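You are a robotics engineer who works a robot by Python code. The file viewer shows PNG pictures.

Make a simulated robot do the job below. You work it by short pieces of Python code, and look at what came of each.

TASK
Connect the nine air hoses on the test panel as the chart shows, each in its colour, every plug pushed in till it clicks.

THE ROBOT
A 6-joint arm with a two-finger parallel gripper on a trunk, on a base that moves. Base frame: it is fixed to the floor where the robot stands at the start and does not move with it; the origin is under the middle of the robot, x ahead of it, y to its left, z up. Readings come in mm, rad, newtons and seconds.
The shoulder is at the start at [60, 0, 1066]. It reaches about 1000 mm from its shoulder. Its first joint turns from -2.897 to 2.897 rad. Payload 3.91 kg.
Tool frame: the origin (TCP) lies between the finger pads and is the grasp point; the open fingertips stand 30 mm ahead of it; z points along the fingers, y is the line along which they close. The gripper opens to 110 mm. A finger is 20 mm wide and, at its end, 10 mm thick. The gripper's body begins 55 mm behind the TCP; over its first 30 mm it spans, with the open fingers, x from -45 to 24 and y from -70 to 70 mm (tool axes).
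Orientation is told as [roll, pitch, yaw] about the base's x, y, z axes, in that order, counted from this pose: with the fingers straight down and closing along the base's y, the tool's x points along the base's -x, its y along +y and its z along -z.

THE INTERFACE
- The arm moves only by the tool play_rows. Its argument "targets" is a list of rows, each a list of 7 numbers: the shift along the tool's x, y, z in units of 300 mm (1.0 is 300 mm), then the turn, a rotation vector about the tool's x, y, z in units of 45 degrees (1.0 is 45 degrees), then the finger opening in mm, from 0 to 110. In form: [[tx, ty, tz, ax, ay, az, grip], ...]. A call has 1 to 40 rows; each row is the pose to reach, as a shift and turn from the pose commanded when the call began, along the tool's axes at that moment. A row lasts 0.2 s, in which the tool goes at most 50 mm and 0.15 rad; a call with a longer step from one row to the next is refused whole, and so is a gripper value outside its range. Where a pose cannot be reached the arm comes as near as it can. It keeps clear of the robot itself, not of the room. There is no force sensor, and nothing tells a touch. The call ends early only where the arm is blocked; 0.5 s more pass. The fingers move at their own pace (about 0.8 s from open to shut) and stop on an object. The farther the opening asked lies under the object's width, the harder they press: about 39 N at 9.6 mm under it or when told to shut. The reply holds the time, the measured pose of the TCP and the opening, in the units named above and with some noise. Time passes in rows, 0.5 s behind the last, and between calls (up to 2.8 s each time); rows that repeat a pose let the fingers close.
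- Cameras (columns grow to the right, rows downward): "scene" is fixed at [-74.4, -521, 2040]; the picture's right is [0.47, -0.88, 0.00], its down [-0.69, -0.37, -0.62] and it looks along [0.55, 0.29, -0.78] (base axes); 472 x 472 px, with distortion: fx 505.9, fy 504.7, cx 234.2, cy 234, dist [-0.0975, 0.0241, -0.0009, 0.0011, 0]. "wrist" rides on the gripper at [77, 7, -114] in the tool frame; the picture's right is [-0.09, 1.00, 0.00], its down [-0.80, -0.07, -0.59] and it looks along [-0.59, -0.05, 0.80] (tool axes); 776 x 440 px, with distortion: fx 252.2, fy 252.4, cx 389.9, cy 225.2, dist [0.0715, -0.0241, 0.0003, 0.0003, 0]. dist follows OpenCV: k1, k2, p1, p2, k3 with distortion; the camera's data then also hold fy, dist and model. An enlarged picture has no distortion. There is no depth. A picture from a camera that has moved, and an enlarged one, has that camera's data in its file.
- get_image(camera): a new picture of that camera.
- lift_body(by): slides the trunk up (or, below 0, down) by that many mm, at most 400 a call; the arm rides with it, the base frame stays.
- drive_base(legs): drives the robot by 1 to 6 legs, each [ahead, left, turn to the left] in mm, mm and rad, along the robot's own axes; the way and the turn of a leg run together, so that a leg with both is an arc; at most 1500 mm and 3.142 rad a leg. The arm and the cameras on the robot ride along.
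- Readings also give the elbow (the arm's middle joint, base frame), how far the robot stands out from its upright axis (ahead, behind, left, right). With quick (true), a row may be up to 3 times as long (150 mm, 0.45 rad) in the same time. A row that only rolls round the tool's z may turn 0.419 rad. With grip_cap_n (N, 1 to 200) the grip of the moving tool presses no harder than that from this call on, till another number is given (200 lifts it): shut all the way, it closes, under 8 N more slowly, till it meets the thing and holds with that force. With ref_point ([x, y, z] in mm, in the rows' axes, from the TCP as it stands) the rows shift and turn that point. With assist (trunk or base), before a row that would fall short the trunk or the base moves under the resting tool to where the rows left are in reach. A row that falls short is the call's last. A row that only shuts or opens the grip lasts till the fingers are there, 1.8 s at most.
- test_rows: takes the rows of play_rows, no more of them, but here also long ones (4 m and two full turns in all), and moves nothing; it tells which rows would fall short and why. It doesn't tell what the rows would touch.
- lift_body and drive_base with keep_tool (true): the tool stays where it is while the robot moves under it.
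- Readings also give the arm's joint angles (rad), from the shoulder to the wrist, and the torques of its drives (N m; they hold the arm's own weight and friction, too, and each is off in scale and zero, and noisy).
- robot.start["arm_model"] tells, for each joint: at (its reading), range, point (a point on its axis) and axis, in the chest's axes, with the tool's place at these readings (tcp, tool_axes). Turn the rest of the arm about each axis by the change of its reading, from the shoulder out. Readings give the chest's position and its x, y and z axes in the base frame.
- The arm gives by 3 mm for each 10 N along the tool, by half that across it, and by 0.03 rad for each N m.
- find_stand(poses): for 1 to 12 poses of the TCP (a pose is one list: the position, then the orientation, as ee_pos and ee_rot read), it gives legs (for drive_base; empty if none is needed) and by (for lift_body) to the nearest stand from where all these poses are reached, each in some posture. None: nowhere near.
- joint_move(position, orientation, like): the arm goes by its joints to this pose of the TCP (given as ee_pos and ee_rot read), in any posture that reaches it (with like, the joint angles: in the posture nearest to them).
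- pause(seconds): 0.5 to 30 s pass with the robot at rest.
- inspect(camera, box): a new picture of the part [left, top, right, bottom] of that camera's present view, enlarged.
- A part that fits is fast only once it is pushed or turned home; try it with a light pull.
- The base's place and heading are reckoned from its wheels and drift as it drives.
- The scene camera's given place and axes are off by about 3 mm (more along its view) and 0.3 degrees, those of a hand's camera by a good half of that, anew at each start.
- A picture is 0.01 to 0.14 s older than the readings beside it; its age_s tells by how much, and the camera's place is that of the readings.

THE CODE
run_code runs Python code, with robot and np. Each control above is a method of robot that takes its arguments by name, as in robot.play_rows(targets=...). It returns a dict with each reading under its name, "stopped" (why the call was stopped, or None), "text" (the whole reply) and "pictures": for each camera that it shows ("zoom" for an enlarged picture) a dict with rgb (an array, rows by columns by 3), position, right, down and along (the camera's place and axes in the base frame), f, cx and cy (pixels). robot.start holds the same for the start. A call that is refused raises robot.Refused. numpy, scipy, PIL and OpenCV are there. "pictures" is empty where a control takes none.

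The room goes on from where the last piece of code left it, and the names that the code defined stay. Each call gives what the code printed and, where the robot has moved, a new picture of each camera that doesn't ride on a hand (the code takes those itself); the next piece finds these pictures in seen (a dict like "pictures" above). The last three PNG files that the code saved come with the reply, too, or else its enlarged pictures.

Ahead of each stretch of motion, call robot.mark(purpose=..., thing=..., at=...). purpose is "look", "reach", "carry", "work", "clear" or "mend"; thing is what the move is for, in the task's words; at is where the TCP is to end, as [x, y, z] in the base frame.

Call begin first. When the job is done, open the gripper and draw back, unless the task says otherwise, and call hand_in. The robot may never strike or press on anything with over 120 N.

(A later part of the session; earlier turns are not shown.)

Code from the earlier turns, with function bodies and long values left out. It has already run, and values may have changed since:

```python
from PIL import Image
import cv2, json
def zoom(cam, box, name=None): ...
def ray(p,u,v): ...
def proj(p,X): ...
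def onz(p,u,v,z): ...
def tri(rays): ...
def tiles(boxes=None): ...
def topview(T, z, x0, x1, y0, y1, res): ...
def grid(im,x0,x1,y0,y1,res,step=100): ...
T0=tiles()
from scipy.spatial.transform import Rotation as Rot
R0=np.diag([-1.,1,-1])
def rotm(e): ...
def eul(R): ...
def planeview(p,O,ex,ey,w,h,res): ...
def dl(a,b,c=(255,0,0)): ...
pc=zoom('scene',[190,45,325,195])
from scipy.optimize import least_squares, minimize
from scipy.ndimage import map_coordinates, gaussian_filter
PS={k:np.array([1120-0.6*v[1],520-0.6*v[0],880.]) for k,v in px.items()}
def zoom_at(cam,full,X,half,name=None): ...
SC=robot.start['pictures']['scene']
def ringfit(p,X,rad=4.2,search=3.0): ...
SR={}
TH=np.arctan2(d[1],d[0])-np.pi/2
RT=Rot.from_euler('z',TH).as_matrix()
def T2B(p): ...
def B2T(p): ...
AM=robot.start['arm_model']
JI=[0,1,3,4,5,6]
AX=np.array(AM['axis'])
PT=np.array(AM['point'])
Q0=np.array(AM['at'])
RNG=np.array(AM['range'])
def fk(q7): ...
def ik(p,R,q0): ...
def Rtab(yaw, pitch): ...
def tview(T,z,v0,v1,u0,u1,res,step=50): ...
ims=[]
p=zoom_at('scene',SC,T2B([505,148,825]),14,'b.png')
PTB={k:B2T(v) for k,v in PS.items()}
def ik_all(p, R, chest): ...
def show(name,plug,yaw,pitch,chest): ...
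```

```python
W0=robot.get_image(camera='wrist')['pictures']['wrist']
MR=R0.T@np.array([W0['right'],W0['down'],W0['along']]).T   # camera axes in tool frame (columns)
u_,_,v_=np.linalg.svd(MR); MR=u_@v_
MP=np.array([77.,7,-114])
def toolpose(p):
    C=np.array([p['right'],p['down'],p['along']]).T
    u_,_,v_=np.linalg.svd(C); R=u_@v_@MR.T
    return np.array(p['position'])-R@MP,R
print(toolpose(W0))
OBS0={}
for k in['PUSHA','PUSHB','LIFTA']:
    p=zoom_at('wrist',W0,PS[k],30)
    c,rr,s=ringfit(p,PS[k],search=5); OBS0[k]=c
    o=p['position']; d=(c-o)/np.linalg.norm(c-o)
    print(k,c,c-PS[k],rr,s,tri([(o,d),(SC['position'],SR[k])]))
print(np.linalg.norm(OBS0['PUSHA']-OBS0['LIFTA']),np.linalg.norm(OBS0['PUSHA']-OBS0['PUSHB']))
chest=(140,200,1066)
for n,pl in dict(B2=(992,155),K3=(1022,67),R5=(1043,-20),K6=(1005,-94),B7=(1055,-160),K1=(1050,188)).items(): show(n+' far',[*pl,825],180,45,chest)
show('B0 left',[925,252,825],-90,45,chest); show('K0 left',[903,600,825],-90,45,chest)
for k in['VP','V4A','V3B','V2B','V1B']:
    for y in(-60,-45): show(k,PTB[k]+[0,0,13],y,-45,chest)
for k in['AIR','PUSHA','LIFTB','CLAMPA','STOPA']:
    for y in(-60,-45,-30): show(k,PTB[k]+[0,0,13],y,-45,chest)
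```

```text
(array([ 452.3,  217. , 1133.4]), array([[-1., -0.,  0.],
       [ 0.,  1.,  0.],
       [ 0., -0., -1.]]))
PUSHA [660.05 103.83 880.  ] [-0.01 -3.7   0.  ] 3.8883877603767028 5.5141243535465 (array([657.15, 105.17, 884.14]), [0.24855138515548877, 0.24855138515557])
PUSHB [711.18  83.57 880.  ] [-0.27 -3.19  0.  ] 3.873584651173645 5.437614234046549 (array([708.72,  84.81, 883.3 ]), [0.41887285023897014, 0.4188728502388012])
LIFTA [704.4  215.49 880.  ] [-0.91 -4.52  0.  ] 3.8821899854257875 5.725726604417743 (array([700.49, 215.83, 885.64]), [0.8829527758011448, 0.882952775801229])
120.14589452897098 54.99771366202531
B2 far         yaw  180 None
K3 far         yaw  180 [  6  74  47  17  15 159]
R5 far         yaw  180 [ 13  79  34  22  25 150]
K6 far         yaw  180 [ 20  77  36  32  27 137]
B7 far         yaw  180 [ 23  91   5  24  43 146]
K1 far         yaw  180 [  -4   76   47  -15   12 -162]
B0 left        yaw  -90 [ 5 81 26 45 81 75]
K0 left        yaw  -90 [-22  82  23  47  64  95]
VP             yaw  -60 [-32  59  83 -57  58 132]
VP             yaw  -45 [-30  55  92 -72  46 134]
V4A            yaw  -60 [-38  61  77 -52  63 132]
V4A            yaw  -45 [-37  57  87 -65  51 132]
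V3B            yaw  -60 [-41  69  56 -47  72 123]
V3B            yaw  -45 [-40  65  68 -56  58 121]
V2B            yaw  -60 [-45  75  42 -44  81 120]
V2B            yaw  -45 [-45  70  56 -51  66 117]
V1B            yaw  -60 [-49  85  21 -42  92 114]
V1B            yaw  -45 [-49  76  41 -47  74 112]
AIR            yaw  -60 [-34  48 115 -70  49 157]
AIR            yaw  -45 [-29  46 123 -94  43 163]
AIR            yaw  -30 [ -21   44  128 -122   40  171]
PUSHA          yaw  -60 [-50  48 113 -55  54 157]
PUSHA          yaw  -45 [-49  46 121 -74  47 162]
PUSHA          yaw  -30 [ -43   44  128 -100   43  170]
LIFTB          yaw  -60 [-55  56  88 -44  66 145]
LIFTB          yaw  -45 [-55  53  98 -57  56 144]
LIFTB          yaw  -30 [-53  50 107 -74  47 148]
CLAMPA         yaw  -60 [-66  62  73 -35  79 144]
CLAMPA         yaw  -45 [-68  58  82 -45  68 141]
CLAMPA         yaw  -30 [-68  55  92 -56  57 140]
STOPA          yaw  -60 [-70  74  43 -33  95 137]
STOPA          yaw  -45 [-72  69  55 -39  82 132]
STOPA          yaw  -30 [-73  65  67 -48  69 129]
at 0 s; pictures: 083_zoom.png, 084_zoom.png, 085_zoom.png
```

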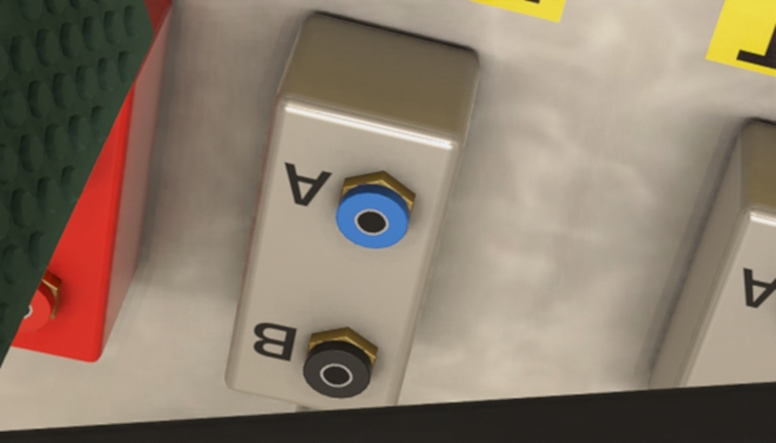

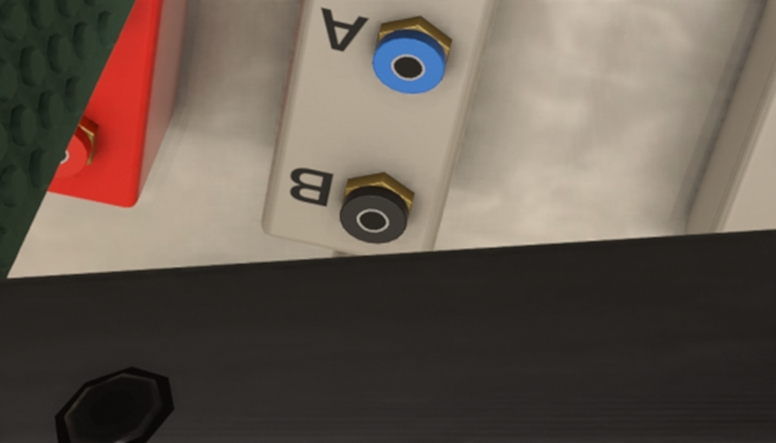

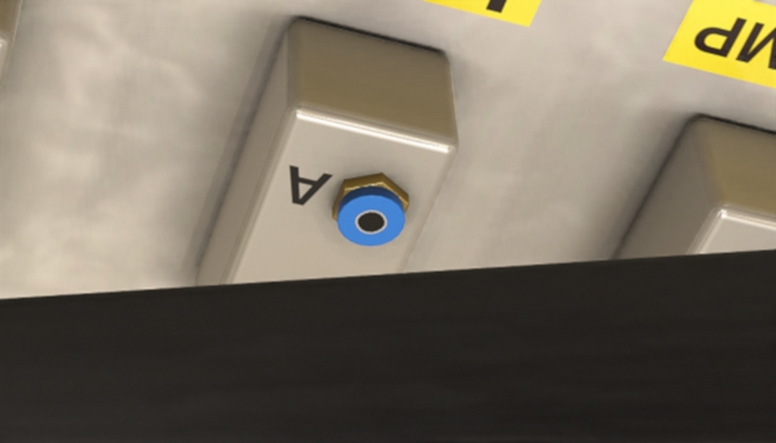

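```python
G={'PUSHA':(0,0),'PUSHB':(55,0),'LIFTA':(0,120),'LIFTB':(55,120),'CLAMPA':(0,240),'CLAMPB':(55,240),'STOPA':(0,360),'STOPB':(55,360),'AIR':(55,-84),'VP':(210,-17)}
for i,u in zip('4321',(45,115,185,255)): G[f'V{i}A']=(200,u); G[f'V{i}B']=(250,u)
PORT={k:np.array([573.5+a,342.5+b,880.]) for k,(a,b) in G.items()}   # panel frame P
def campose(p): return np.array(p['position'],float), np.array([p['right'],p['down'],p['along']],float).T
so,sC=campose(SC)
def res(x):
    C=Rot.from_rotvec(x[3:]).as_matrix()@RT.T; o=B2T(so)+x[:3]
    r=[]
    for k in PORT:
        d=C@SR[k]; r+=list((o+d*(880-o[2])/d[2]-PORT[k])[:2])
    return np.r_[r,x[3:]/0.005*0.05]
o=least_squares(res,np.zeros(6),x_scale=[1,1,1,.001,.001,.001]); print(o.x[:3],np.degrees(o.x[3:]),np.abs(o.fun).max(),o.fun.std())
SROT=Rot.from_rotvec(o.x[3:]).as_matrix()@RT.T; SPOS=B2T(so)+o.x[:3]
def sP(p): return dict(p,position=SPOS,right=SROT@p['right'],down=SROT@p['down'],along=SROT@p['along'])
SCP=sP(SC)
tgt=T2B([140,260,0]); th=TH
Mx=np.array([[np.sin(th)/th,-(1-np.cos(th))/th],[(1-np.cos(th))/th,np.sin(th)/th]])
al=np.linalg.solve(Mx,tgt[:2]); print(tgt,al)
robot.mark(purpose='reach',thing='red hose, far plug',at=[float(x) for x in T2B([1010,-20,850])])
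r=robot.drive_base(legs=[[float(al[0]),float(al[1]),float(th)]])
print(r['text'])
W1=robot.get_image(camera='wrist')['pictures']['wrist']; Image.fromarray(W1['rgb']).save('w.png')
print(toolpose(W1))
```

```text
[  2.64   5.2  -10.14] [-0.06 -0.11 -0.03] 0.1401842159808666 0.052281983267024434
[226.91 188.97   0.  ] [188.01 230.05]
clock: 2.1
ee_pos: [724.9, 221.8, 1135.1]
ee_rot: [-0.001, -0.001, -0.385]
gripper_width: 109.7
joint angles: [-0.653, 0.372, 0.0, 1.473, 0.0, 1.297, 0.653]
joint torques: [-0.28, -12.84, 0.83, -9.12, -0.8, -0.38, 0.04]
elbow: [386.5, 195.1, 1486.7]
trunk travel left (down, up): [-481.0, 59.0]
robot x, y, heading: [222.7, 191.5, -0.385]
stands out: [501.0, 280.0, 322.0, 280.0]
chest position: [223.7, 190.7, 1065.7]
chest axes: [[0.9267, -0.3759, 0.0], [0.3759, 0.9267, -0.0002], [0.0001, 0.0002, 1.0]]
(array([ 725.4 ,  222.25, 1135.78]), array([[-0.93,  0.38,  0.  ],
       [ 0.38,  0.93, -0.  ],
       [-0.  ,  0.  , -1.  ]]))
at 2 s; pictures: scene, w.png
```

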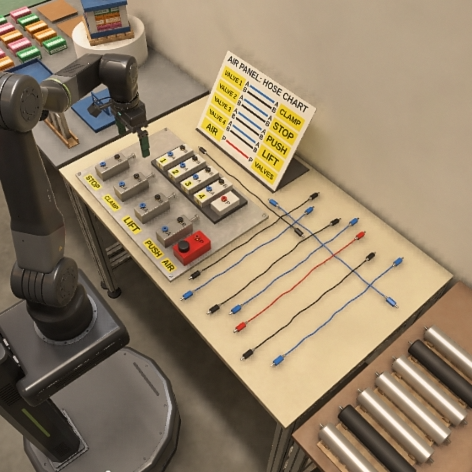

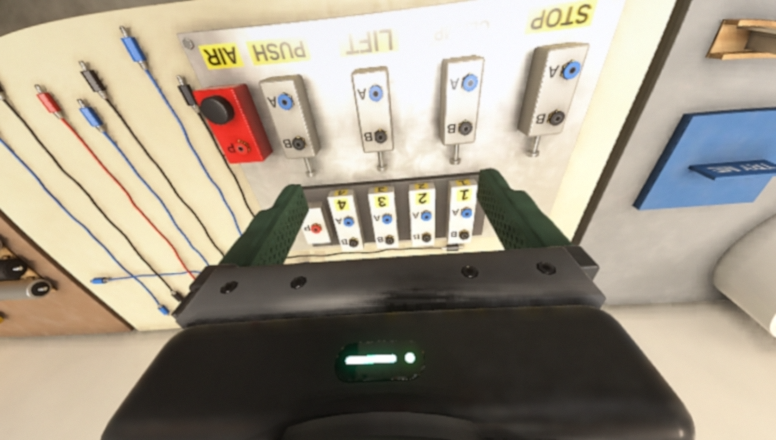

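```python
# arm(base reading) -> panel frame: X_P = AR@X_B + AT
AR=RT.T.copy(); AT=np.zeros(3)
def wP(p,C=None):
    return dict(p,position=AR@p['position']+AT,right=AR@p['right'],down=AR@p['down'],along=AR@p['along'])
def see_ports(keys,search=5,minscore=3.0,verbose=False):
    full=robot.get_image(camera='wrist')['pictures']['wrist']; fP=wP(full); obs={}
    o,C=campose(fP)
    for k in keys:
        c=C.T@(PORT[k]-o)
        if c[2]<30: continue
        u,v=proj(fP,PORT[k])
        if not(12<u<764 and 8<v<262): continue
        p=wP(zoom_at('wrist',fP,PORT[k],34))
        c,rr,s=ringfit(p,PORT[k],rad=3.9,search=search)
        if verbose: print(k,c-PORT[k],round(rr,2),round(s,2))
        if s>minscore and 3.6<rr<4.2:
            d=C.T@(c-o); obs[k]=d/np.linalg.norm(d)
    return full,obs
def pnp(full,obs,w=0.02):
    o,C=campose(wP(full))
    def f(x):
        Cc=Rot.from_rotvec(x[3:]).as_matrix()@C; oo=o+x[:3]
        return np.r_[np.concatenate([np.cross(Cc@d,PORT[k]-oo) for k,d in obs.items()]),x[:3]*w/3,x[3:]*w/0.005]
    s=least_squares(f,np.zeros(6),x_scale=[1,1,1,.001,.001,.001])
    return o+s.x[:3],Rot.from_rotvec(s.x[3:]).as_matrix()@C,s
full,obs=see_ports(PORT.keys(),search=8,verbose=True)
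o1,C1,s=pnp(full,obs); print(s.x[:3],np.degrees(s.x[3:]),np.abs(s.fun).max())
CAL=[(full,obs)]
```

```text
PUSHA [-0.87 -3.65  0.  ] 3.91 4.89
PUSHB [-0.51 -3.66  0.  ] 3.89 5.57
LIFTA [-0.88 -2.77  0.  ] 3.95 3.66
LIFTB [-0.55 -2.75  0.  ] 3.9 4.76
CLAMPA [-0.93 -1.81  0.  ] 3.89 3.49
CLAMPB [-0.59 -1.91  0.  ] 3.9 5.16
STOPA [-0.85 -0.91  0.  ] 3.91 5.56
STOPB [-0.54 -1.01  0.  ] 3.89 6.26
AIR [-0.51 -4.21  0.  ] 3.87 6.57
VP [ 0.5  -3.69  0.  ] 3.88 5.69
V4A [ 0.55 -3.37  0.  ] 3.92 5.73
V4B [ 1.06 -3.33  0.  ] 3.89 5.75
V3A [ 0.68 -2.8   0.  ] 3.93 5.69
V3B [ 0.89 -2.89  0.  ] 3.89 5.71
V2A [ 0.54 -2.27  0.  ] 3.89 5.69
V2B [ 0.89 -2.24  0.  ] 3.89 5.82
V1A [ 0.49 -1.79  0.  ] 3.9 5.9
V1B [ 0.85 -1.79  0.  ] 3.88 5.84
[ 1.27  2.57 -2.77] [ 0.   -0.01  0.  ] 0.11219977571269624
at 2 s; pictures: 105_zoom.png, 106_zoom.png, 107_zoom.png
```

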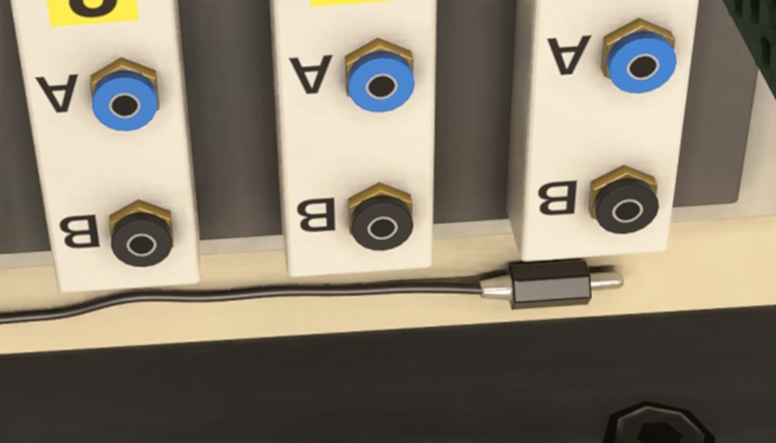

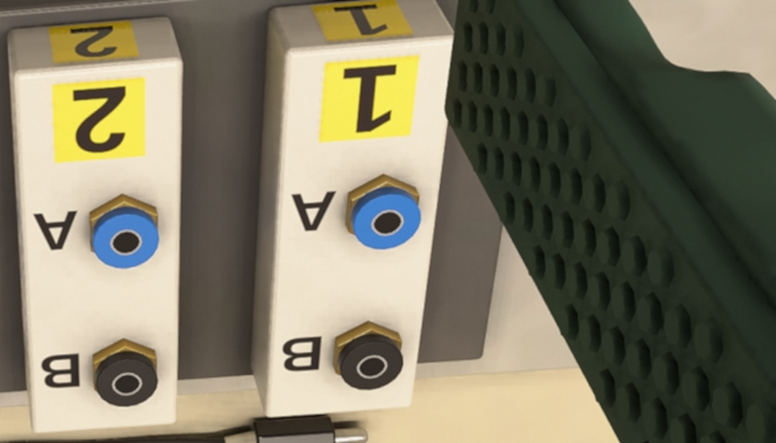

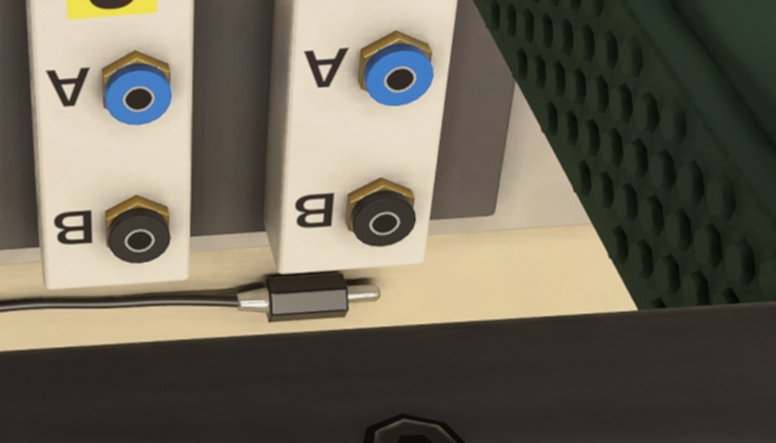

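```python
def wT(p):  # wrist picture with pose in tool frame
    return dict(p,position=MP.copy(),right=MR[:,0],down=MR[:,1],along=MR[:,2])
ims=[]
for sy in(-1,1):
    p=wT(zoom_at('wrist',wT(W1),[0,55*sy,20],34))
    im=planeview(p,[0,55*sy,20],[1,0,0],[0,0,1],50,40,0.08)
    im=np.clip((im/255.)**0.55*255,0,255).astype(np.uint8)
    for x in range(-20,21,10):
        for z in range(0,41,10):
            cv2.drawMarker(im,(int((x+25)/.08),int((z)/.08)),(255,0,0),cv2.MARKER_CROSS,7,1)
    ims.append(im)
Image.fromarray(np.hstack(ims)).save('a.png')
Rw=C1@MR.T; pw=o1-Rw@MP; print(pw,Rw)
ims=[]
for sy in(-1,1):
    p=sP(zoom_at('scene',SCP,pw+Rw@[0,55*sy,15],20))
    im=np.clip((p['rgb']/255.)**0.6*255,0,255).astype(np.uint8)
    c=[[-10,55*sy,-10],[-10,55*sy,30],[10,55*sy,30],[10,55*sy,-10]]
    uv=proj(p,[pw+Rw@x for x in c]); cv2.polylines(im,[np.round(uv*16).astype(np.int32)],False,(255,0,0),1,cv2.LINE_AA,4)
    ims.append(im)
Image.fromarray(np.hstack(ims)).save('b.png')
```

```text
[ 591.36  479.47 1133.03] [[-1.    0.01  0.  ]
 [ 0.01  1.    0.  ]
 [-0.    0.   -1.  ]]
at 2 s; pictures: a.png, b.png
```

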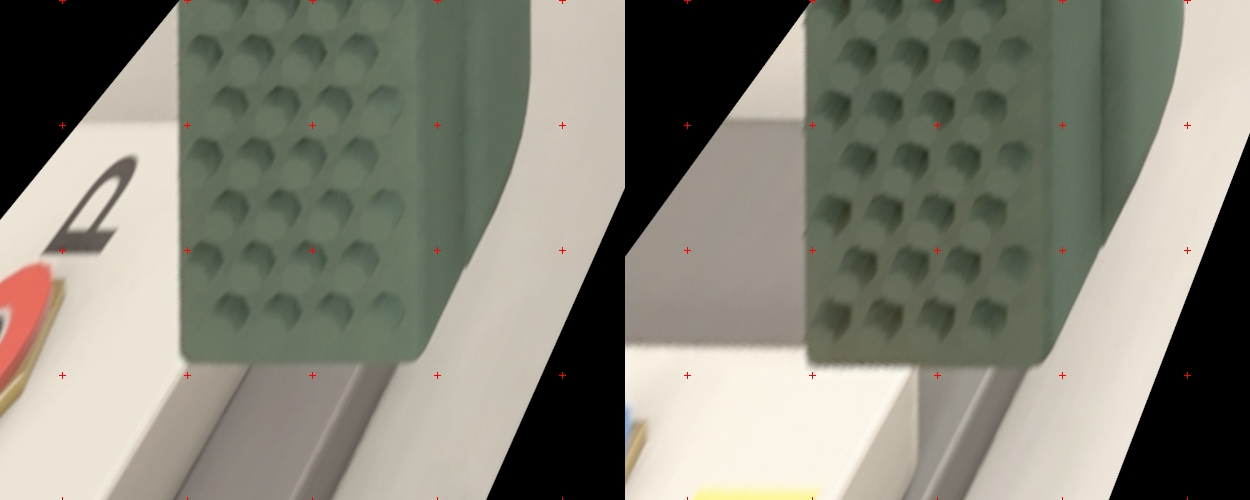

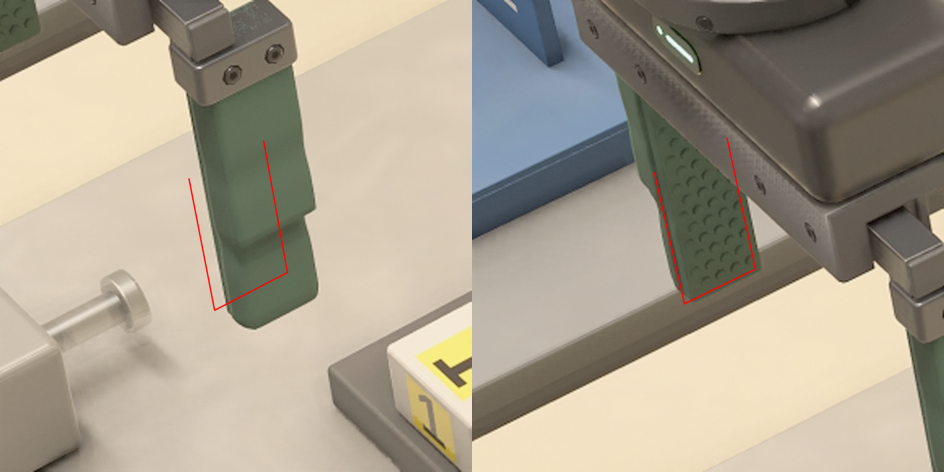

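```python
MP=np.array([78.,6.9,-113.])
DIM=dict(R=8.0,L=26.0,S=12.0,r=3.0)
def frame(a,up=(0,0,1)):
    a=np.array(a,float);a/=np.linalg.norm(a); e1=np.cross(up,a)
    if np.linalg.norm(e1)<1e-3: e1=np.cross([1,0,0],a)
    e1/=np.linalg.norm(e1); return np.stack([e1,np.cross(a,e1),a],1)
def plug_edges(F,Q,cam,D=None,occl=None,n=8):
    # F: centre of body's front face; Q: columns e1 (to a hex corner), e2, axis. returns points, tangents
    D=D or DIM; R,L,S,r=D['R'],D['L'],D['S'],D['r']
    c=Q.T@(cam-F); an=np.arange(6)*np.pi/3
    V=np.stack([R*np.cos(an),R*np.sin(an),0*an],1); N=np.stack([np.cos(an+np.pi/6),np.sin(an+np.pi/6),0*an],1)
    vis=[(c-V[i])@N[i]>0 for i in range(6)]; ez=np.array([0,0,1.]); P=[];Tn=[];Wt=[]
    def seg(a,b,m,w=1):
        for t in np.linspace(.12,.88,m): P.append(a+(b-a)*t); Tn.append((b-a)/np.linalg.norm(b-a)); Wt.append(w)
    for i in range(6):
        if vis[i] or vis[i-1]: seg(V[i],V[i]-L*ez,n,1 if vis[i]!=vis[i-1] else .7)
        if vis[i] or c[2]>0: seg(V[i],V[(i+1)%6],4)
        if vis[i] or c[2]<-L: seg(V[i]-L*ez,V[(i+1)%6]-L*ez,4)
    h=np.array([c[0],c[1],0]);h/=np.linalg.norm(h); s=np.cross(ez,h)
    for sg in(-1,1): seg(sg*r*s,sg*r*s+(S-1.5)*ez,7)
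    P=np.array(P);Tn=np.array(Tn);Wt=np.array(Wt)
    # self occlusion by body / spigot / ferrule
    d=c-P; d/=np.linalg.norm(d,axis=1)[:,None]; ok=np.ones(len(P),bool)
    for t in np.arange(.8,30,.8):
        X=P+t*d; rho=np.hypot(X[:,0],X[:,1])
        ok&=~(((X@N.T).max(1)<R*.866-.15)&(X[:,2]<-.1)&(X[:,2]>-L+.1))
        ok&=~((rho<r+.4)&(X[:,2]>0)&(X[:,2]<S+.4)&(np.hypot(P[:,0],P[:,1])>r+1))
        ok&=~((rho<5)&(X[:,2]<-L)&(X[:,2]>-L-11))
    Pw=F+P@Q.T
    if occl is not None: ok&=occl(Pw,cam)
    return P[ok],Tn[ok],Wt[ok]
def fit_plug(pics,F,Q,free=(0,1,2,3,4,5),occl=None,D=None,ranges=(3,2,1.2,.8,.6),sig=(5,5,5,.2,.2,.5),dimfree=False):
    D=dict(D or DIM); F0=F.copy();Q0_=Q.copy(); free=list(free)
    for rg in ranges:
        data=[]
        for p in pics:
            cam=np.array(p['position']); P,Tn,Wt=plug_edges(F,Q,cam,D,occl)
            if len(P)==0: continue
            if '_g' not in p: p['_g']=gaussian_filter(np.sqrt(p['rgb'].astype(float)+4),(1,1,0))
            Pw=F+P@Q.T; uv=proj(p,Pw).reshape(-1,2); t=proj(p,Pw+Tn@Q.T*.5).reshape(-1,2)-uv; t/=np.linalg.norm(t,axis=1)[:,None]; nn=np.stack([-t[:,1],t[:,0]],1)
            k=p['f']/((F-cam)@p['along']); ss=np.arange(-rg*k,rg*k+.01,.25)
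            prof=0
            for tt in(-.3*k,0,.3*k):
                X=uv[:,None]+ss[None,:,None]*nn[:,None]+tt*t[:,None]
                prof=prof+np.stack([map_coordinates(p['_g'][...,c],[X[...,1],X[...,0]],order=1,mode='nearest') for c in range(3)],-1)/3
            g=np.linalg.norm(prof[:,4:]-prof[:,:-4],axis=2); s2=ss[2:-2]
            j=(g*np.exp(-.5*(s2/(rg*k*.8))**2)).argmax(1); gm=g[np.arange(len(j)),j]
            H,Wd=p['rgb'].shape[:2]
            ok=(j>0)&(j<len(s2)-1)&(gm>.12)&(uv[:,0]>3)&(uv[:,0]<Wd-3)&(uv[:,1]>3)&(uv[:,1]<H-3)
            data.append((p,P[ok],(uv+s2[j][:,None]*nn)[ok],nn[ok],k,(Wt*np.minimum(gm/.6,1))[ok]))
        def unpack(y):
            x=np.zeros(6);x[free]=y[:len(free)]
            return F+x[:3],Q@Rot.from_rotvec(x[3:]).as_matrix()
        def f(y):
            Fn,Qn=unpack(y); rr=[]
            for p,P,m,nn,k,w in data:
                if len(P)==0: continue
                if dimfree:
                    P=P.copy(); body=np.hypot(P[:,0],P[:,1])>5
                    P[body,:2]*=1+y[-3]/D['R']; P[body,2]*=1+y[-2]/D['L']; P[~body,:2]*=1+y[-1]/D['r']
                rr.append(((proj(p,Fn+P@Qn.T).reshape(-1,2)-m)*nn).sum(1)/k*w)
            rr.append(np.r_[Fn-F0,Rot.from_matrix(Q0_.T@Qn).as_rotvec()]/np.array(sig)*.2)
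            return np.concatenate(rr)
        s=least_squares(f,np.zeros(len(free)+3*dimfree),loss='soft_l1' if rg>1.5 else 'cauchy',f_scale=.15)
        F,Q=unpack(s.x)
        if dimfree: D['R']+=s.x[-3];D['L']+=s.x[-2];D['r']+=s.x[-1]
    return F,Q,dict(med=float(np.median(np.abs(s.fun))),n=[len(d[1]) for d in data],D=D)
def draw_plug(p,F,Q,occl=None,size=400,half=32,extra=None,gamma=.7,ctr=None):
    cam=np.array(p['position']); k=p['f']/((F-cam)@p['along']); c=proj(p,F-6*Q[:,2] if ctr is None else ctr); s=size/(2*half*k)
    M=np.array([[s,0,size/2-s*c[0]],[0,s,size/2-s*c[1]]])
    im=cv2.warpAffine(p['rgb'],M,(size,size),flags=cv2.INTER_CUBIC); im=np.clip((im/255.)**gamma*255,0,255).astype(np.uint8)
    def dots(X,col,rad=1):
        for u in proj(p,X).reshape(-1,2): cv2.circle(im,tuple(np.round((M@[*u,1])*16).astype(int)),16*rad,col,-1,cv2.LINE_AA,4)
    P,_,_=plug_edges(F,Q,cam,None,occl)
    if len(P): dots(F+P@Q.T,(0,255,0))
    th=np.linspace(0,2*np.pi,12,endpoint=False)
    dots(F+np.stack([1.8*np.cos(th),1.8*np.sin(th),0*th+DIM['S']],1)@Q.T,(255,0,255))
    if extra is not None: dots(extra,(255,255,0))
    return im
def setpose(p,o,C): return dict(p,position=o,right=C[:,0],down=C[:,1],along=C[:,2])
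ims=[]
for nm,c,a in [('K0L',(902,598),(0,1,0)),('B2N',(507,148),(-1,0,0)),('R5N',(556,-21),(-1,0,0))]:
    F=np.array([*c,824.])+13*np.array(a); Q=frame(a)
    ps=sP(zoom_at('scene',SCP,F,16)); pw_=setpose(zoom_at('wrist',setpose(W1,o1,C1),F,30),o1,C1)
    F,Q,inf=fit_plug([ps,pw_],F,Q,ranges=(5,4,3,2,1.2,.8,.6),dimfree=True)
    print(nm,F,Q[:,2],Q[:,0],inf)
    ims.append(np.vstack([draw_plug(ps,F,Q),draw_plug(pw_,F,Q)]))
Image.fromarray(np.hstack(ims)).save('a.png')
```

```text
K0L [903.51 610.52 821.59] [ 0.16  0.97 -0.16] [-0.98  0.15 -0.11] {'med': 0.09091678362451833, 'n': [37, 36], 'D': {'R': np.float64(9.255428826092988), 'L': np.float64(26.588643339676867), 'S': 12.0, 'r': np.float64(2.132541260310379)}}
B2N [492.59 146.31 823.51] [-1.    0.01 -0.01] [-0.01 -0.95  0.3 ] {'med': 0.07254976758992916, 'n': [70, 69], 'D': {'R': np.float64(7.141825423145437), 'L': np.float64(26.15242397572291), 'S': 12.0, 'r': np.float64(1.3597252148886978)}}
R5N [542.46 -24.53 822.23] [-1.   -0.06 -0.05] [ 0.05 -0.97  0.25] {'med': 0.07056971440009815, 'n': [61, 69], 'D': {'R': np.float64(8.188932732740959), 'L': np.float64(26.03036485875125), 'S': 12.0, 'r': np.float64(2.4250652330771403)}}
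at 2 s; pictures: a.png
```

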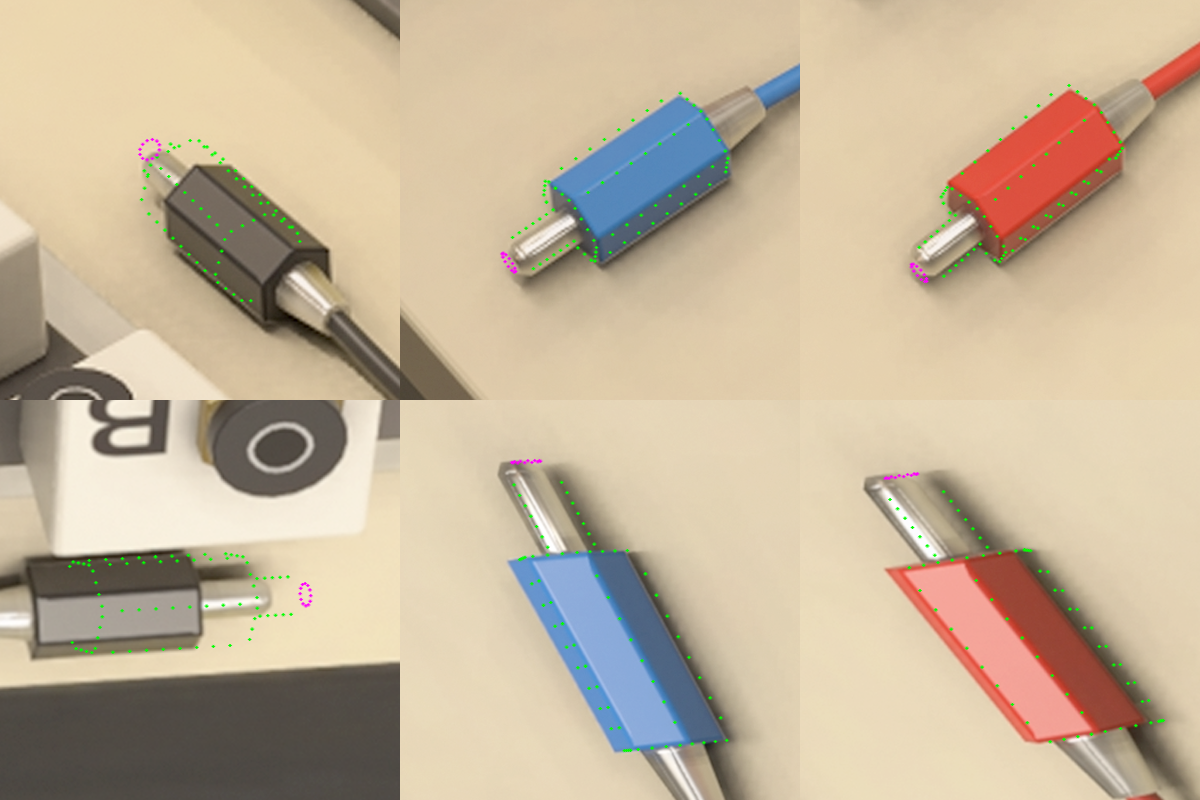

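```python
def gradim(p,sig_mm,k):
    key=('gr',round(sig_mm*k,1))
    if key not in p:
        g=np.sqrt(p['rgb'].astype(np.float32)+4); s=max(sig_mm*k,.8)
        g=cv2.GaussianBlur(g,(0,0),s)
        p[key]=(cv2.Sobel(g,cv2.CV_32F,1,0)*s/8,cv2.Sobel(g,cv2.CV_32F,0,1)*s/8)
    return p[key]
def score_shift(pics,F,Q,shifts,occl=None,sig=.4):
    tot=np.zeros(len(shifts))
    for p in pics:
        cam=np.array(p['position']); P,Tn,Wt=plug_edges(F,Q,cam,None,occl)
        if len(P)==0: continue
        k=p['f']/((F-cam)@p['along']); gx,gy=gradim(p,sig,round(k,1))
        Pw=F+P@Q.T; uv=proj(p,Pw).reshape(-1,2); t=proj(p,Pw+Tn@Q.T*.5).reshape(-1,2)-uv; t/=np.linalg.norm(t,axis=1)[:,None]
        U=proj(p,(Pw[None]+shifts[:,None]).reshape(-1,3)).reshape(len(shifts),-1,2)
        H,Wd=gx.shape[:2]; i=np.clip(np.round(U[...,1]).astype(int),0,H-1); j=np.clip(np.round(U[...,0]).astype(int),0,Wd-1)
        gn=np.linalg.norm(-gx[i,j]*t[None,:,1,None]+gy[i,j]*t[None,:,0,None],axis=2)
        tot+=(np.sqrt(np.minimum(gn,1.5))*Wt).sum(1)/Wt.sum()
    return tot
def gridn(*axes): return np.stack([g.ravel() for g in np.meshgrid(*axes,indexing='ij')],1)
def find_table_plug(pics,c,yawdeg,zs,rng=8,yr=12):
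    best=None
    sh=gridn(np.arange(-rng,rng+.1,.7),np.arange(-rng,rng+.1,.7),np.array(zs,float))
    for y in np.arange(yawdeg-yr,yawdeg+yr+.1,3):
        a=np.array([np.cos(np.radians(y)),np.sin(np.radians(y)),0]); F=np.array([c[0],c[1],0])+13*a+[0,0,np.mean(zs)]; Q=frame(a)
        s=score_shift(pics,F,Q,sh-[0,0,np.mean(zs)]); i=s.argmax()
        if best is None or s[i]>best[0]: best=(s[i],F+sh[i]-[0,0,np.mean(zs)],Q)
    return best[1],best[2],best[0]
ims=[]
for nm,c,y in [('K0L',(899,592),90),('B2N',(507,148),180),('R5N',(556,-21),180)]:
    F=np.array([*c,823.])
    ps=sP(zoom_at('scene',SCP,F,16)); pw_=setpose(zoom_at('wrist',setpose(W1,o1,C1),F,30),o1,C1)
    F,Q,s=find_table_plug([ps,pw_],c,y,np.arange(819,828,.7),yr=6)
    F,Q,inf=fit_plug([ps,pw_],F,Q,ranges=(1.2,.8,.6,.6),dimfree=True)
    print(nm,s,F,Q[:,2],Q[:,0],inf)
    ims.append(np.vstack([draw_plug(ps,F,Q),draw_plug(pw_,F,Q)]))
Image.fromarray(np.hstack(ims)).save('a.png')
```

```text
K0L 1.789604818035298 [900.87 602.87 820.56] [ 0.04  1.   -0.06] [-0.99  0.03 -0.1 ] {'med': 0.0790312707539548, 'n': [58, 65], 'D': {'R': np.float64(7.580207226165213), 'L': np.float64(26.666766982070566), 'S': 12.0, 'r': np.float64(2.7797392432776555)}}
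B2N 1.7933123895712002 [492.59 146.66 821.23] [-1.   -0.   -0.01] [-0.   -1.    0.08] {'med': 0.06367438067902786, 'n': [54, 74], 'D': {'R': np.float64(8.377976508279156), 'L': np.float64(26.080398926037134), 'S': 12.0, 'r': np.float64(2.959899638311629)}}
R5N 1.854990522811507 [542.03 -24.6  823.09] [-1.   -0.01 -0.02] [ 0.01 -0.99  0.12] {'med': 0.06472046894347874, 'n': [66, 70], 'D': {'R': np.float64(8.597448681744982), 'L': np.float64(25.962809228468487), 'S': 12.0, 'r': np.float64(3.013008673318372)}}
at 2 s; pictures: a.png
```

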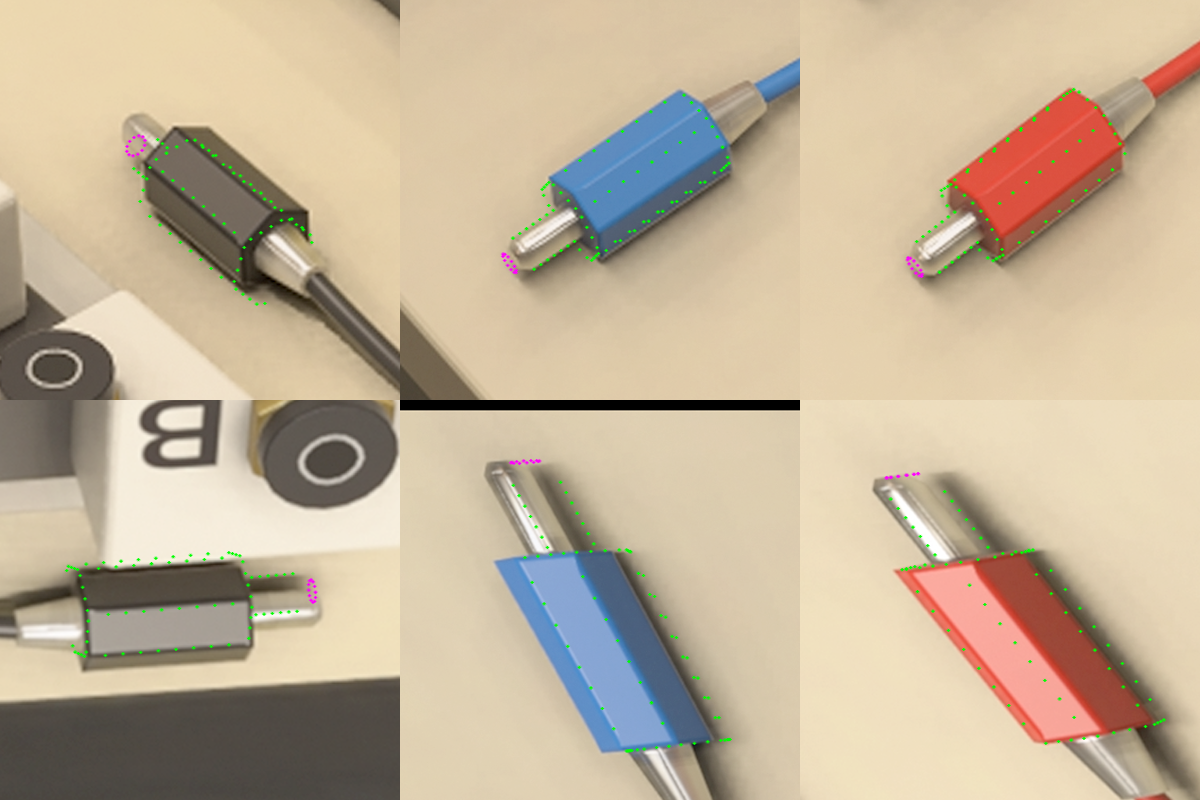

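```python
def rollQ(Q,deg): return Q@Rot.from_euler('z',np.radians(deg)).as_matrix()
def find_table_plug(pics,c,yawdeg,zs,rng=8,yr=12,rolls=(30,)):
    best=None
    sh=gridn(np.arange(-rng,rng+.1,.7),np.arange(-rng,rng+.1,.7),np.array(zs,float))
    for ro in rolls:
      for y in np.arange(yawdeg-yr,yawdeg+yr+.1,3):
        a=np.array([np.cos(np.radians(y)),np.sin(np.radians(y)),0]); F=np.array([c[0],c[1],0])+13*a+[0,0,np.mean(zs)]; Q=rollQ(frame(a),ro)
        s=score_shift(pics,F,Q,sh-[0,0,np.mean(zs)]); i=s.argmax()
        if best is None or s[i]>best[0]: best=(s[i],F+sh[i]-[0,0,np.mean(zs)],Q)
    return best[1],best[2],best[0]
ims=[]
for nm,c,y in [('K0L',(902,592),90),('B2N',(507,146),180),('R5N',(556,-24),180)]:
    F=np.array([*c,823.])
    ps=sP(zoom_at('scene',SCP,F,16)); pw_=setpose(zoom_at('wrist',setpose(W1,o1,C1),F,30),o1,C1)
    F,Q,s=find_table_plug([ps,pw_],c,y,np.arange(819,828,.7),yr=3,rng=5)
    F,Q,inf=fit_plug([ps,pw_],F,Q,ranges=(1.2,.8,.6,.6),dimfree=True)
    print(nm,s,F,Q[:,2],Q[:,0],inf)
    ims.append(np.vstack([draw_plug(ps,F,Q),draw_plug(pw_,F,Q)]))
Image.fromarray(np.hstack(ims)).save('a.png')
```

```text
K0L 2.0815733508671865 [900.66 602.65 824.31] [ 0.03  1.   -0.02] [-0.88  0.04  0.48] {'med': 0.06935447152310294, 'n': [61, 72], 'D': {'R': np.float64(8.115407969265558), 'L': np.float64(26.42740208907578), 'S': 12.0, 'r': np.float64(2.9043142585375272)}}
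B2N 2.120318757063621 [492.53 145.1  823.96] [-1.    0.01  0.  ] [-0.   -0.86  0.51] {'med': 0.037363848064553534, 'n': [78, 70], 'D': {'R': np.float64(7.758003041593717), 'L': np.float64(26.08133426939684), 'S': 12.0, 'r': np.float64(2.964573442108984)}}
R5N 2.031839631762133 [542.08 -24.79 823.17] [-1.    0.01 -0.02] [-0.02 -0.85  0.52] {'med': 0.08880426101249461, 'n': [79, 77], 'D': {'R': np.float64(8.165304383968074), 'L': np.float64(25.938102697080257), 'S': 12.0, 'r': np.float64(2.9946322219915134)}}
at 2 s; pictures: a.png
```

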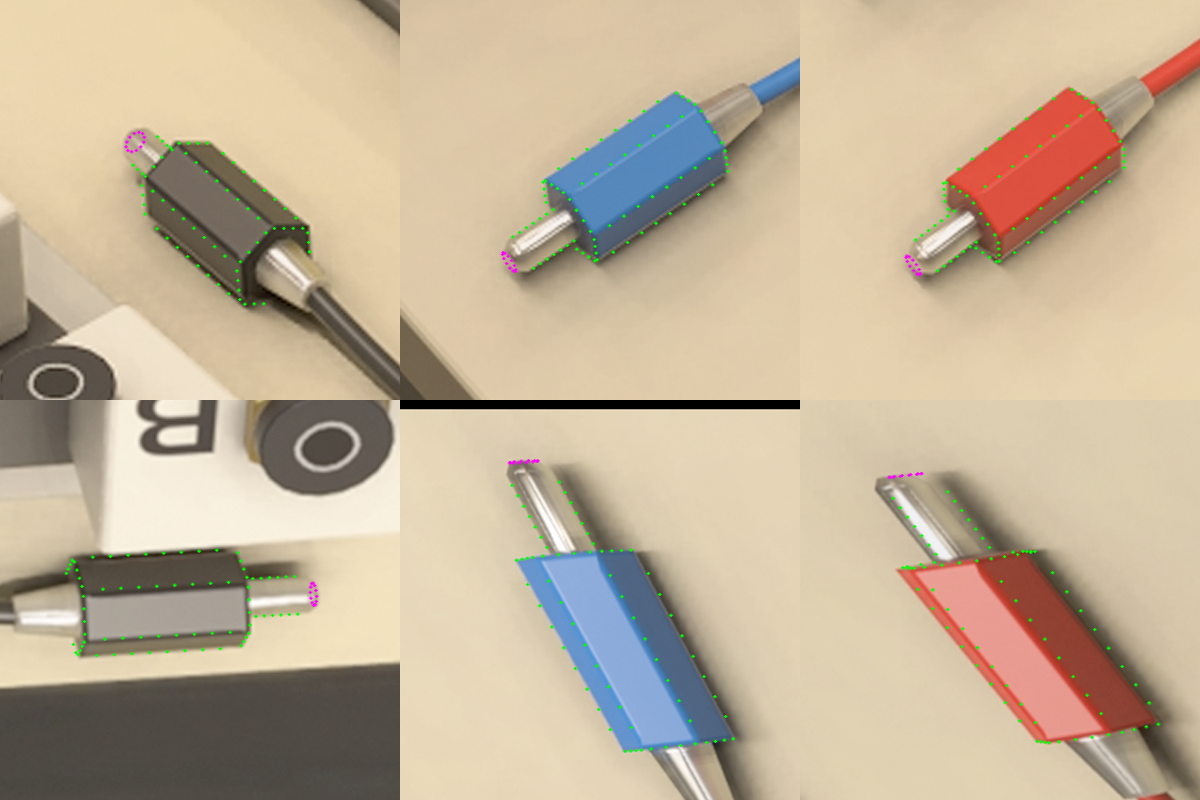

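```python
DIM['R']=7.8
for V,U in[(600,144),(680,143),(640,62),(700,24)]:
    X=np.array([V,U,819.]); ps=sP(zoom_at('scene',SCP,X,16)); pw_=setpose(zoom_at('wrist',setpose(W1,o1,C1),X,30),o1,C1)
    us=[]
    for p in(ps,pw_):
        im=planeview(p,X,[0,1,0],[1,0,0],24,6,0.1).astype(float).mean(0)
        bg=np.median(im,0)
        m=(im[:,2]/im[:,0]>1.25) if U!=62 else (im.sum(1)<0.42*bg.sum())
        idx=np.where(m)[0]; us.append((U-12+0.1*(idx.min()+idx.max())/2,0.1*(idx.max()-idx.min())))
    k=[(p['position'][1]-U)/(p['position'][2]-819) for p in(ps,pw_)]
    print(V,U,us,'z',819+(us[1][0]-us[0][0])/(k[0]-k[1]))
PL={}
for nm,c,y in [('R5F',(1038,-21),0),('R5N',(556,-24),180),('K3F',(1018,66),-5),('B2F',(988,154),3),('K6F',(1001,-93),3)]:
    ps=sP(zoom_at('scene',SCP,[*c,824],16))
    F,Q,s=find_table_plug([ps],c,y,[824.1],yr=9,rng=7)
    F,Q,inf=fit_plug([ps],F,Q,free=(0,1,3,4,5),ranges=(1.2,.8,.6),sig=(5,5,5,.1,.1,.1)); PL[nm]=(F,Q,ps)
    print(nm,round(s,2),F,Q[:,2],inf['med'])
Image.fromarray(np.hstack([draw_plug(v[2],v[0],v[1],size=300) for v in PL.values()])).save('a.png')
```

```text
600 144 [(np.float64(147.25), np.float64(4.1000000000000005)), (np.float64(146.4), np.float64(4.6000000000000005))] z 819.6352408292192
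680 143 [(np.float64(142.85), np.float64(4.1000000000000005)), (np.float64(142.15), np.float64(4.7))] z 819.5225492316715
640 62 [(np.float64(64.3), np.float64(4.6000000000000005)), (np.float64(64.55), np.float64(6.1000000000000005))] z 818.8290034753309
700 24 [(np.float64(26.05), np.float64(3.9000000000000004)), (np.float64(25.15), np.float64(5.300000000000001))] z 819.5923176664525
R5F 1.0 [1049.5   -21.58  824.1 ] [ 1.   -0.01 -0.  ] 0.028683551233013055
R5N 1.02 [541.97 -25.54 824.1 ] [-1.   -0.03 -0.01] 0.0742658874665961
K3F 0.93 [1029.07   64.64  824.1 ] [ 1.   -0.08 -0.05] 0.04602590965938576
B2F 0.95 [999.91 151.6  824.1 ] [ 0.99  0.1  -0.07] 0.04293972032679449
K6F 0.95 [1012.99  -93.84  824.1 ] [1.   0.02 0.06] 0.09791144169246127
at 2 s; pictures: a.png
```

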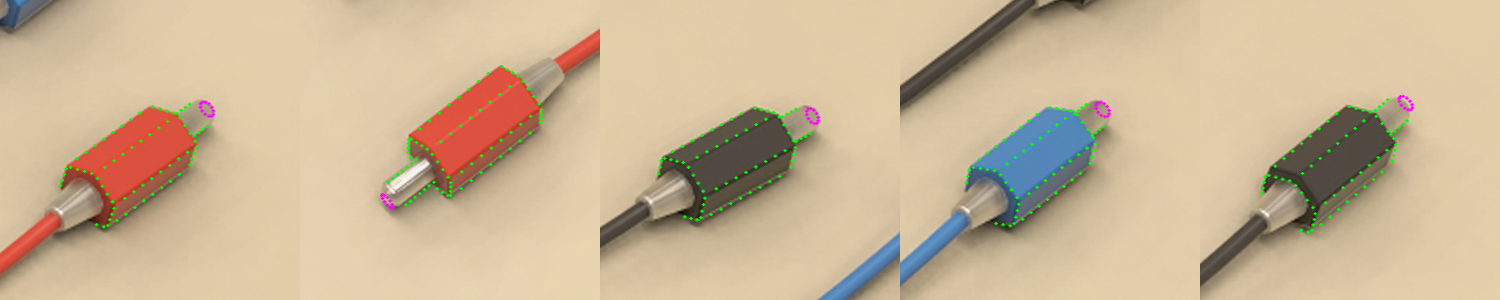

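```python
import inspect as _i
from scipy.interpolate import PchipInterpolator, CubicSpline
def fit_plug(pics,F,Q,free=(0,1,2,3,4,5),occl=None,ranges=(1.2,.8,.6),sig=(5,5,5,.2,.2,.5)):
    F0=F.copy();Q0_=Q.copy(); free=list(free)
    for rg in ranges:
        data=[]
        for p in pics:
            cam=np.array(p['position']); P,Tn,Wt=plug_edges(F,Q,cam,None,occl)
            if len(P)==0: continue
            if '_g' not in p: p['_g']=gaussian_filter(np.sqrt(p['rgb'].astype(float)+4),(1,1,0))
            Pw=F+P@Q.T; uv=proj(p,Pw).reshape(-1,2); t=proj(p,Pw+Tn@Q.T*.5).reshape(-1,2)-uv; t/=np.linalg.norm(t,axis=1)[:,None]; nn=np.stack([-t[:,1],t[:,0]],1)
            k=p['f']/((F-cam)@p['along']); ss=np.arange(-rg*k-.5,rg*k+.51,.25); prof=0
            for tt in(-.3*k,0,.3*k):
                X=uv[:,None]+ss[None,:,None]*nn[:,None]+tt*t[:,None]
                prof=prof+np.stack([map_coordinates(p['_g'][...,c],[X[...,1],X[...,0]],order=1,mode='nearest') for c in range(3)],-1)/3
            g=np.linalg.norm(prof[:,4:]-prof[:,:-4],axis=2); s2=ss[2:-2]
            j=(g*np.exp(-.5*(s2/(rg*k*.8))**2)).argmax(1); gm=g[np.arange(len(j)),j]; H,Wd=p['rgb'].shape[:2]
            ok=(j>0)&(j<len(s2)-1)&(gm>.12)&(uv[:,0]>3)&(uv[:,0]<Wd-3)&(uv[:,1]>3)&(uv[:,1]<H-3)
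            data.append((p,P[ok],(uv+s2[j][:,None]*nn)[ok],nn[ok],k,(Wt*np.minimum(gm/.6,1))[ok]))
        def unpack(y):
            x=np.zeros(6);x[free]=y
            return F+x[:3],Rot.from_rotvec(x[3:]).as_matrix()@Q
        def f(y):
            Fn,Qn=unpack(y)
            rr=[((proj(p,Fn+P@Qn.T).reshape(-1,2)-m)*nn).sum(1)/k*w for p,P,m,nn,k,w in data if len(P)]
            rr.append(np.r_[Fn-F0,Rot.from_matrix(Qn@Q0_.T).as_rotvec()]/np.array(sig)*.2)
            return np.concatenate(rr)
        s=least_squares(f,np.zeros(len(free)),loss='cauchy',f_scale=.15); F,Q=unpack(s.x)
    return F,Q,dict(med=round(float(np.median(np.abs(s.fun))),3),n=[len(d[1]) for d in data])
ZT=817.5; ZP=824.1
def table_plug(c,y,rng=7,yr=9,z=ZP,rolls=(30,)):
    ps=sP(zoom_at('scene',SCP,[*c,z],16))
    F,Q,s=find_table_plug([ps],c,y,[z],yr=yr,rng=rng,rolls=rolls)
    F,Q,inf=fit_plug([ps],F,Q,free=(0,1,5))
    yaw=np.degrees(np.arctan2(Q[1,2],Q[0,2])); print('plug F',F,'dir',round(yaw,1),'score',round(s,2),inf)
    return F,Q,ps
pcP=sP(pc)
for uv,U in[((418,203),287),((286,458),287)]:
    o_,d_=ray(pcP,*uv); print('chart corner',o_+d_*(U-o_[1])/d_[1])
Rw=C1@MR.T; CMD=[o1-Rw@MP,Rw.copy()]
yaw0=np.arctan2(-Rw[1,0],-Rw[0,0]); RC=Rot.from_euler('z',yaw0).as_matrix(); CHEST=CMD[0]-RC@[450.7,217.1,68.4]
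AR=Rw@toolpose(W1)[1].T; AR=Rot.from_euler('z',np.arctan2(AR[1,0],AR[0,0])).as_matrix(); AT=CHEST-AR@np.array([223.7,190.7,1066.]); AT[2]=0
print(CMD,CHEST,AT)
QN=np.array(r['joint angles']); GRIP=110.
GP=np.array([-5.76,0,25.76])
STATE=np.r_[CMD[0]+CMD[1]@GP,np.degrees(yaw0),0.]
def pose(s):
    R=Rtab(s[3],s[4]); return np.array(s[:3])-R@GP,R
def boxpts(x,y,z,n=3): return gridn(np.linspace(*x,n),np.linspace(*y,n+2),np.linspace(*z,n))
CAMB=MP+boxpts((-16,16),(-16,16),(-32,2))@MR.T
HAND=np.vstack([boxpts((-24,24),(-62,62),(-100,-55),4),boxpts((-45,-24),(-30,30),(-100,-55)),CAMB,boxpts((-45,45),(-45,45),(-250,-105),4),boxpts((40,90),(-3,17),(-135,-120))])
OBST={'table':((455,1140),(-300,845),(0,ZT)),'plate':((490,872),(212,778),(0,828)),'valves':((735,850),(300,625),(0,870)),'wall':((1150,1300),(-900,1500),(0,3000)),'air':((545,648),(232,285),(0,870)),'knob':((555,592),(240,277),(0,890))}
for k in('PUSHA','LIFTA','CLAMPA','STOPA'): OBST[k+'blk']=((552,648),(PORT[k][1]-28,PORT[k][1]+14),(0,870))
PLUGGED=set()
def clearance(p,R,grip):
    Fg=np.vstack([boxpts((-10,10),(s*grip/2,s*(grip/2+12)),(-50,22),3) for s in(-1,1)])
    best=(1e9,'')
    obs=dict(OBST)
    for k,v in PORT.items(): obs['port'+k]=((v[0]-9,v[0]+9),(v[1]-9,v[1]+9),(0,920 if k in PLUGGED else 880))
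    for i in range(7): obs[f'chart{i}']=((953+i*19,1125),(280,705),(0,830+i*50))
    for nm,pts in(('hand',HAND),('finger',Fg)):
        X=p+pts@R.T
        for k,b in obs.items():
            b=np.array(b,float); d=np.linalg.norm(np.maximum(np.maximum(b[:,0]-X,X-b[:,1]),0),axis=1).min()
            if nm=='finger' and k=='table': continue
            if d<best[0]: best=(round(float(d),1),nm+'-'+k)
    return best
def plan(wps,grip=None,vmax=42,wmax=.135,v0=12,v1=6,acc=12,check=True,gspan=(0,.7),start=None):
    W=np.array([STATE if start is None else start]+[list(w) for w in wps],float)
    d=np.sqrt((np.diff(W[:,:3],axis=0)**2).sum(1)+(np.diff(W[:,3:],axis=0)**2).sum(1)*4); t=np.r_[0,np.cumsum(np.maximum(d,1e-3)**.75)]
    sp=PchipInterpolator(t,W) if len(W)>2 else (lambda x:W[0]+np.outer(np.atleast_1d(x)/t[-1],W[1]-W[0]))
    tt=np.linspace(0,t[-1],400); S=sp(tt); Ps=[pose(s) for s in S]
    dp=np.array([np.linalg.norm(Ps[i+1][0]-Ps[i][0]) for i in range(399)]); dr=np.array([Rot.from_matrix(Ps[i].__getitem__(1).T@Ps[i+1][1]).magnitude() for i in range(399)])
    ds=np.maximum(np.maximum(dp,dr/wmax*vmax),1e-9); sc=np.r_[0,np.cumsum(ds)]; mid=(sc[1:]+sc[:-1])/2
    v=np.minimum(vmax,np.minimum(np.sqrt(v0**2+2*acc*mid),np.sqrt(v1**2+2*acc*.6*(sc[-1]-mid))))
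    T=np.r_[0,np.cumsum(ds/v)]; n=max(1,int(np.ceil(T[-1])))
    St=sp(np.interp(np.arange(1,n+1)*T[-1]/n,T,tt))
    g1=GRIP if grip is None else grip
    gs=GRIP+(g1-GRIP)*np.clip((np.arange(1,n+1)/n-gspan[0])/(gspan[1]-gspan[0]),0,1)
    if check:
        q=QN.copy(); Qs=[q];cl=[];er=0
        for s,g in zip(St,gs):
            p,R=pose(s); q,e=ik(RC.T@(p-CHEST),RC.T@R,q); Qs.append(q); er=max(er,e); cl.append(clearance(p,R,max(g,14)))
        Qs=np.degrees(np.array(Qs)[:,JI])
        print('rows',n,'ikerr',round(er,1),'min',Qs.min(0).round(),'max',Qs.max(0).round(),'step',np.abs(np.diff(Qs,axis=0)).max(0).round(),'clear',min(cl),'at',int(np.argmin([c[0] for c in cl])))
    return St,gs
def torows(St,gs):
    rows=[]
    for s,g in zip(St,gs):
        p,R=pose(s); rows.append([float(x) for x in np.r_[CMD[1].T@(p-CMD[0])/300,Rot.from_matrix(CMD[1].T@R).as_rotvec()/(np.pi/4),g]])
    return rows
def P2B(p): return [round(float(x),1) for x in AR.T@(np.array(p)-AT)]
LOG=[]
def run(pl,purpose=None,thing=None,**kw):
    global STATE,CMD,QN,GRIP,LAST
    St,gs=pl
    if purpose: robot.mark(purpose=purpose,thing=thing,at=P2B(pose(St[-1])[0]))
    i=0
    while i<len(St):
        j=min(i+40,len(St))
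        while j>i+1 and max(Rot.from_matrix(CMD[1].T@pose(s)[1]).magnitude() for s in St[i:j])>3.1: j-=1
        r=robot.play_rows(targets=torows(St[i:j],gs[i:j]),**kw); LAST=r
        STATE=np.array(St[j-1]); CMD=list(pose(STATE)); GRIP=float(gs[j-1]); QN=np.array(r['joint angles'])
        e=AR@np.array(r['ee_pos'])+AT-CMD[0]; er=Rot.from_matrix(AR@rotm(r['ee_rot'])@CMD[1].T).as_rotvec()
        LOG.append((STATE.copy(),r['text']))
        print('t',r['clock'],'err',e,np.degrees(er),'grip',r['gripper_width'],'q',np.degrees(QN[JI]).round(),'trunk',r['chest position'][2],'stopped',r['stopped'])
        if r['stopped'] or np.linalg.norm(e)>10: print(r['text']); raise RuntimeError('stopped')
        i=j
    return r
def pickstate(F,Q,near=0,back=17,dz=0):
    a=Q[:,2]; y=np.degrees(np.arctan2(-a[1],-a[0])); y=(y-near+180)%360-180+near
    g=F-back*a; return np.array([g[0],g[1],F[2]+0.5+dz,y,45.])
F,Q,ps=table_plug((1037,-21),0); sp=pickstate(F,Q,-180); print(sp)
pl=plan([(800,230,1050,-95,8),(985,15,935,-165,35),sp+[0,0,28,0,0]],grip=36)
print(robot.test_rows(targets=torows(*pl))['text'])
```

```text
chart corner [1115.41  287.   1079.44]
chart corner [963.08 287.   822.48]
[array([ 592.36,  479.57, 1134.04]), array([[-1.  ,  0.01,  0.  ],
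       [ 0.01,  1.  ,  0.  ],
       [-0.  ,  0.  , -1.  ]])] [ 140.58  264.73 1065.64] [4.21 4.32 0.  ]
plug F [1049.53  -21.61  824.1 ] dir -0.6 score 1.02 {'med': 0.041, 'n': [70]}
[1032.53  -21.44  824.6  -180.55   45.  ]
rows 28 ikerr 0.0 min [-37.  21.  30.  -0.  31.  37.] max [ 18.  78.  84.  25.  77. 146.] step [3. 3. 3. 2. 6. 5.] clear (64.5, 'hand-table') at 27
would fall short: row 28 (row 28: joint 3 at its end (1 is at the shoulder); short by 8.0 mm and 5.219 rad; another posture of the arm reaches the last pose; with assist the robot looks for a place from which the rows are in reach)
at 2 s; pictures: scene, 143_zoom.png
```

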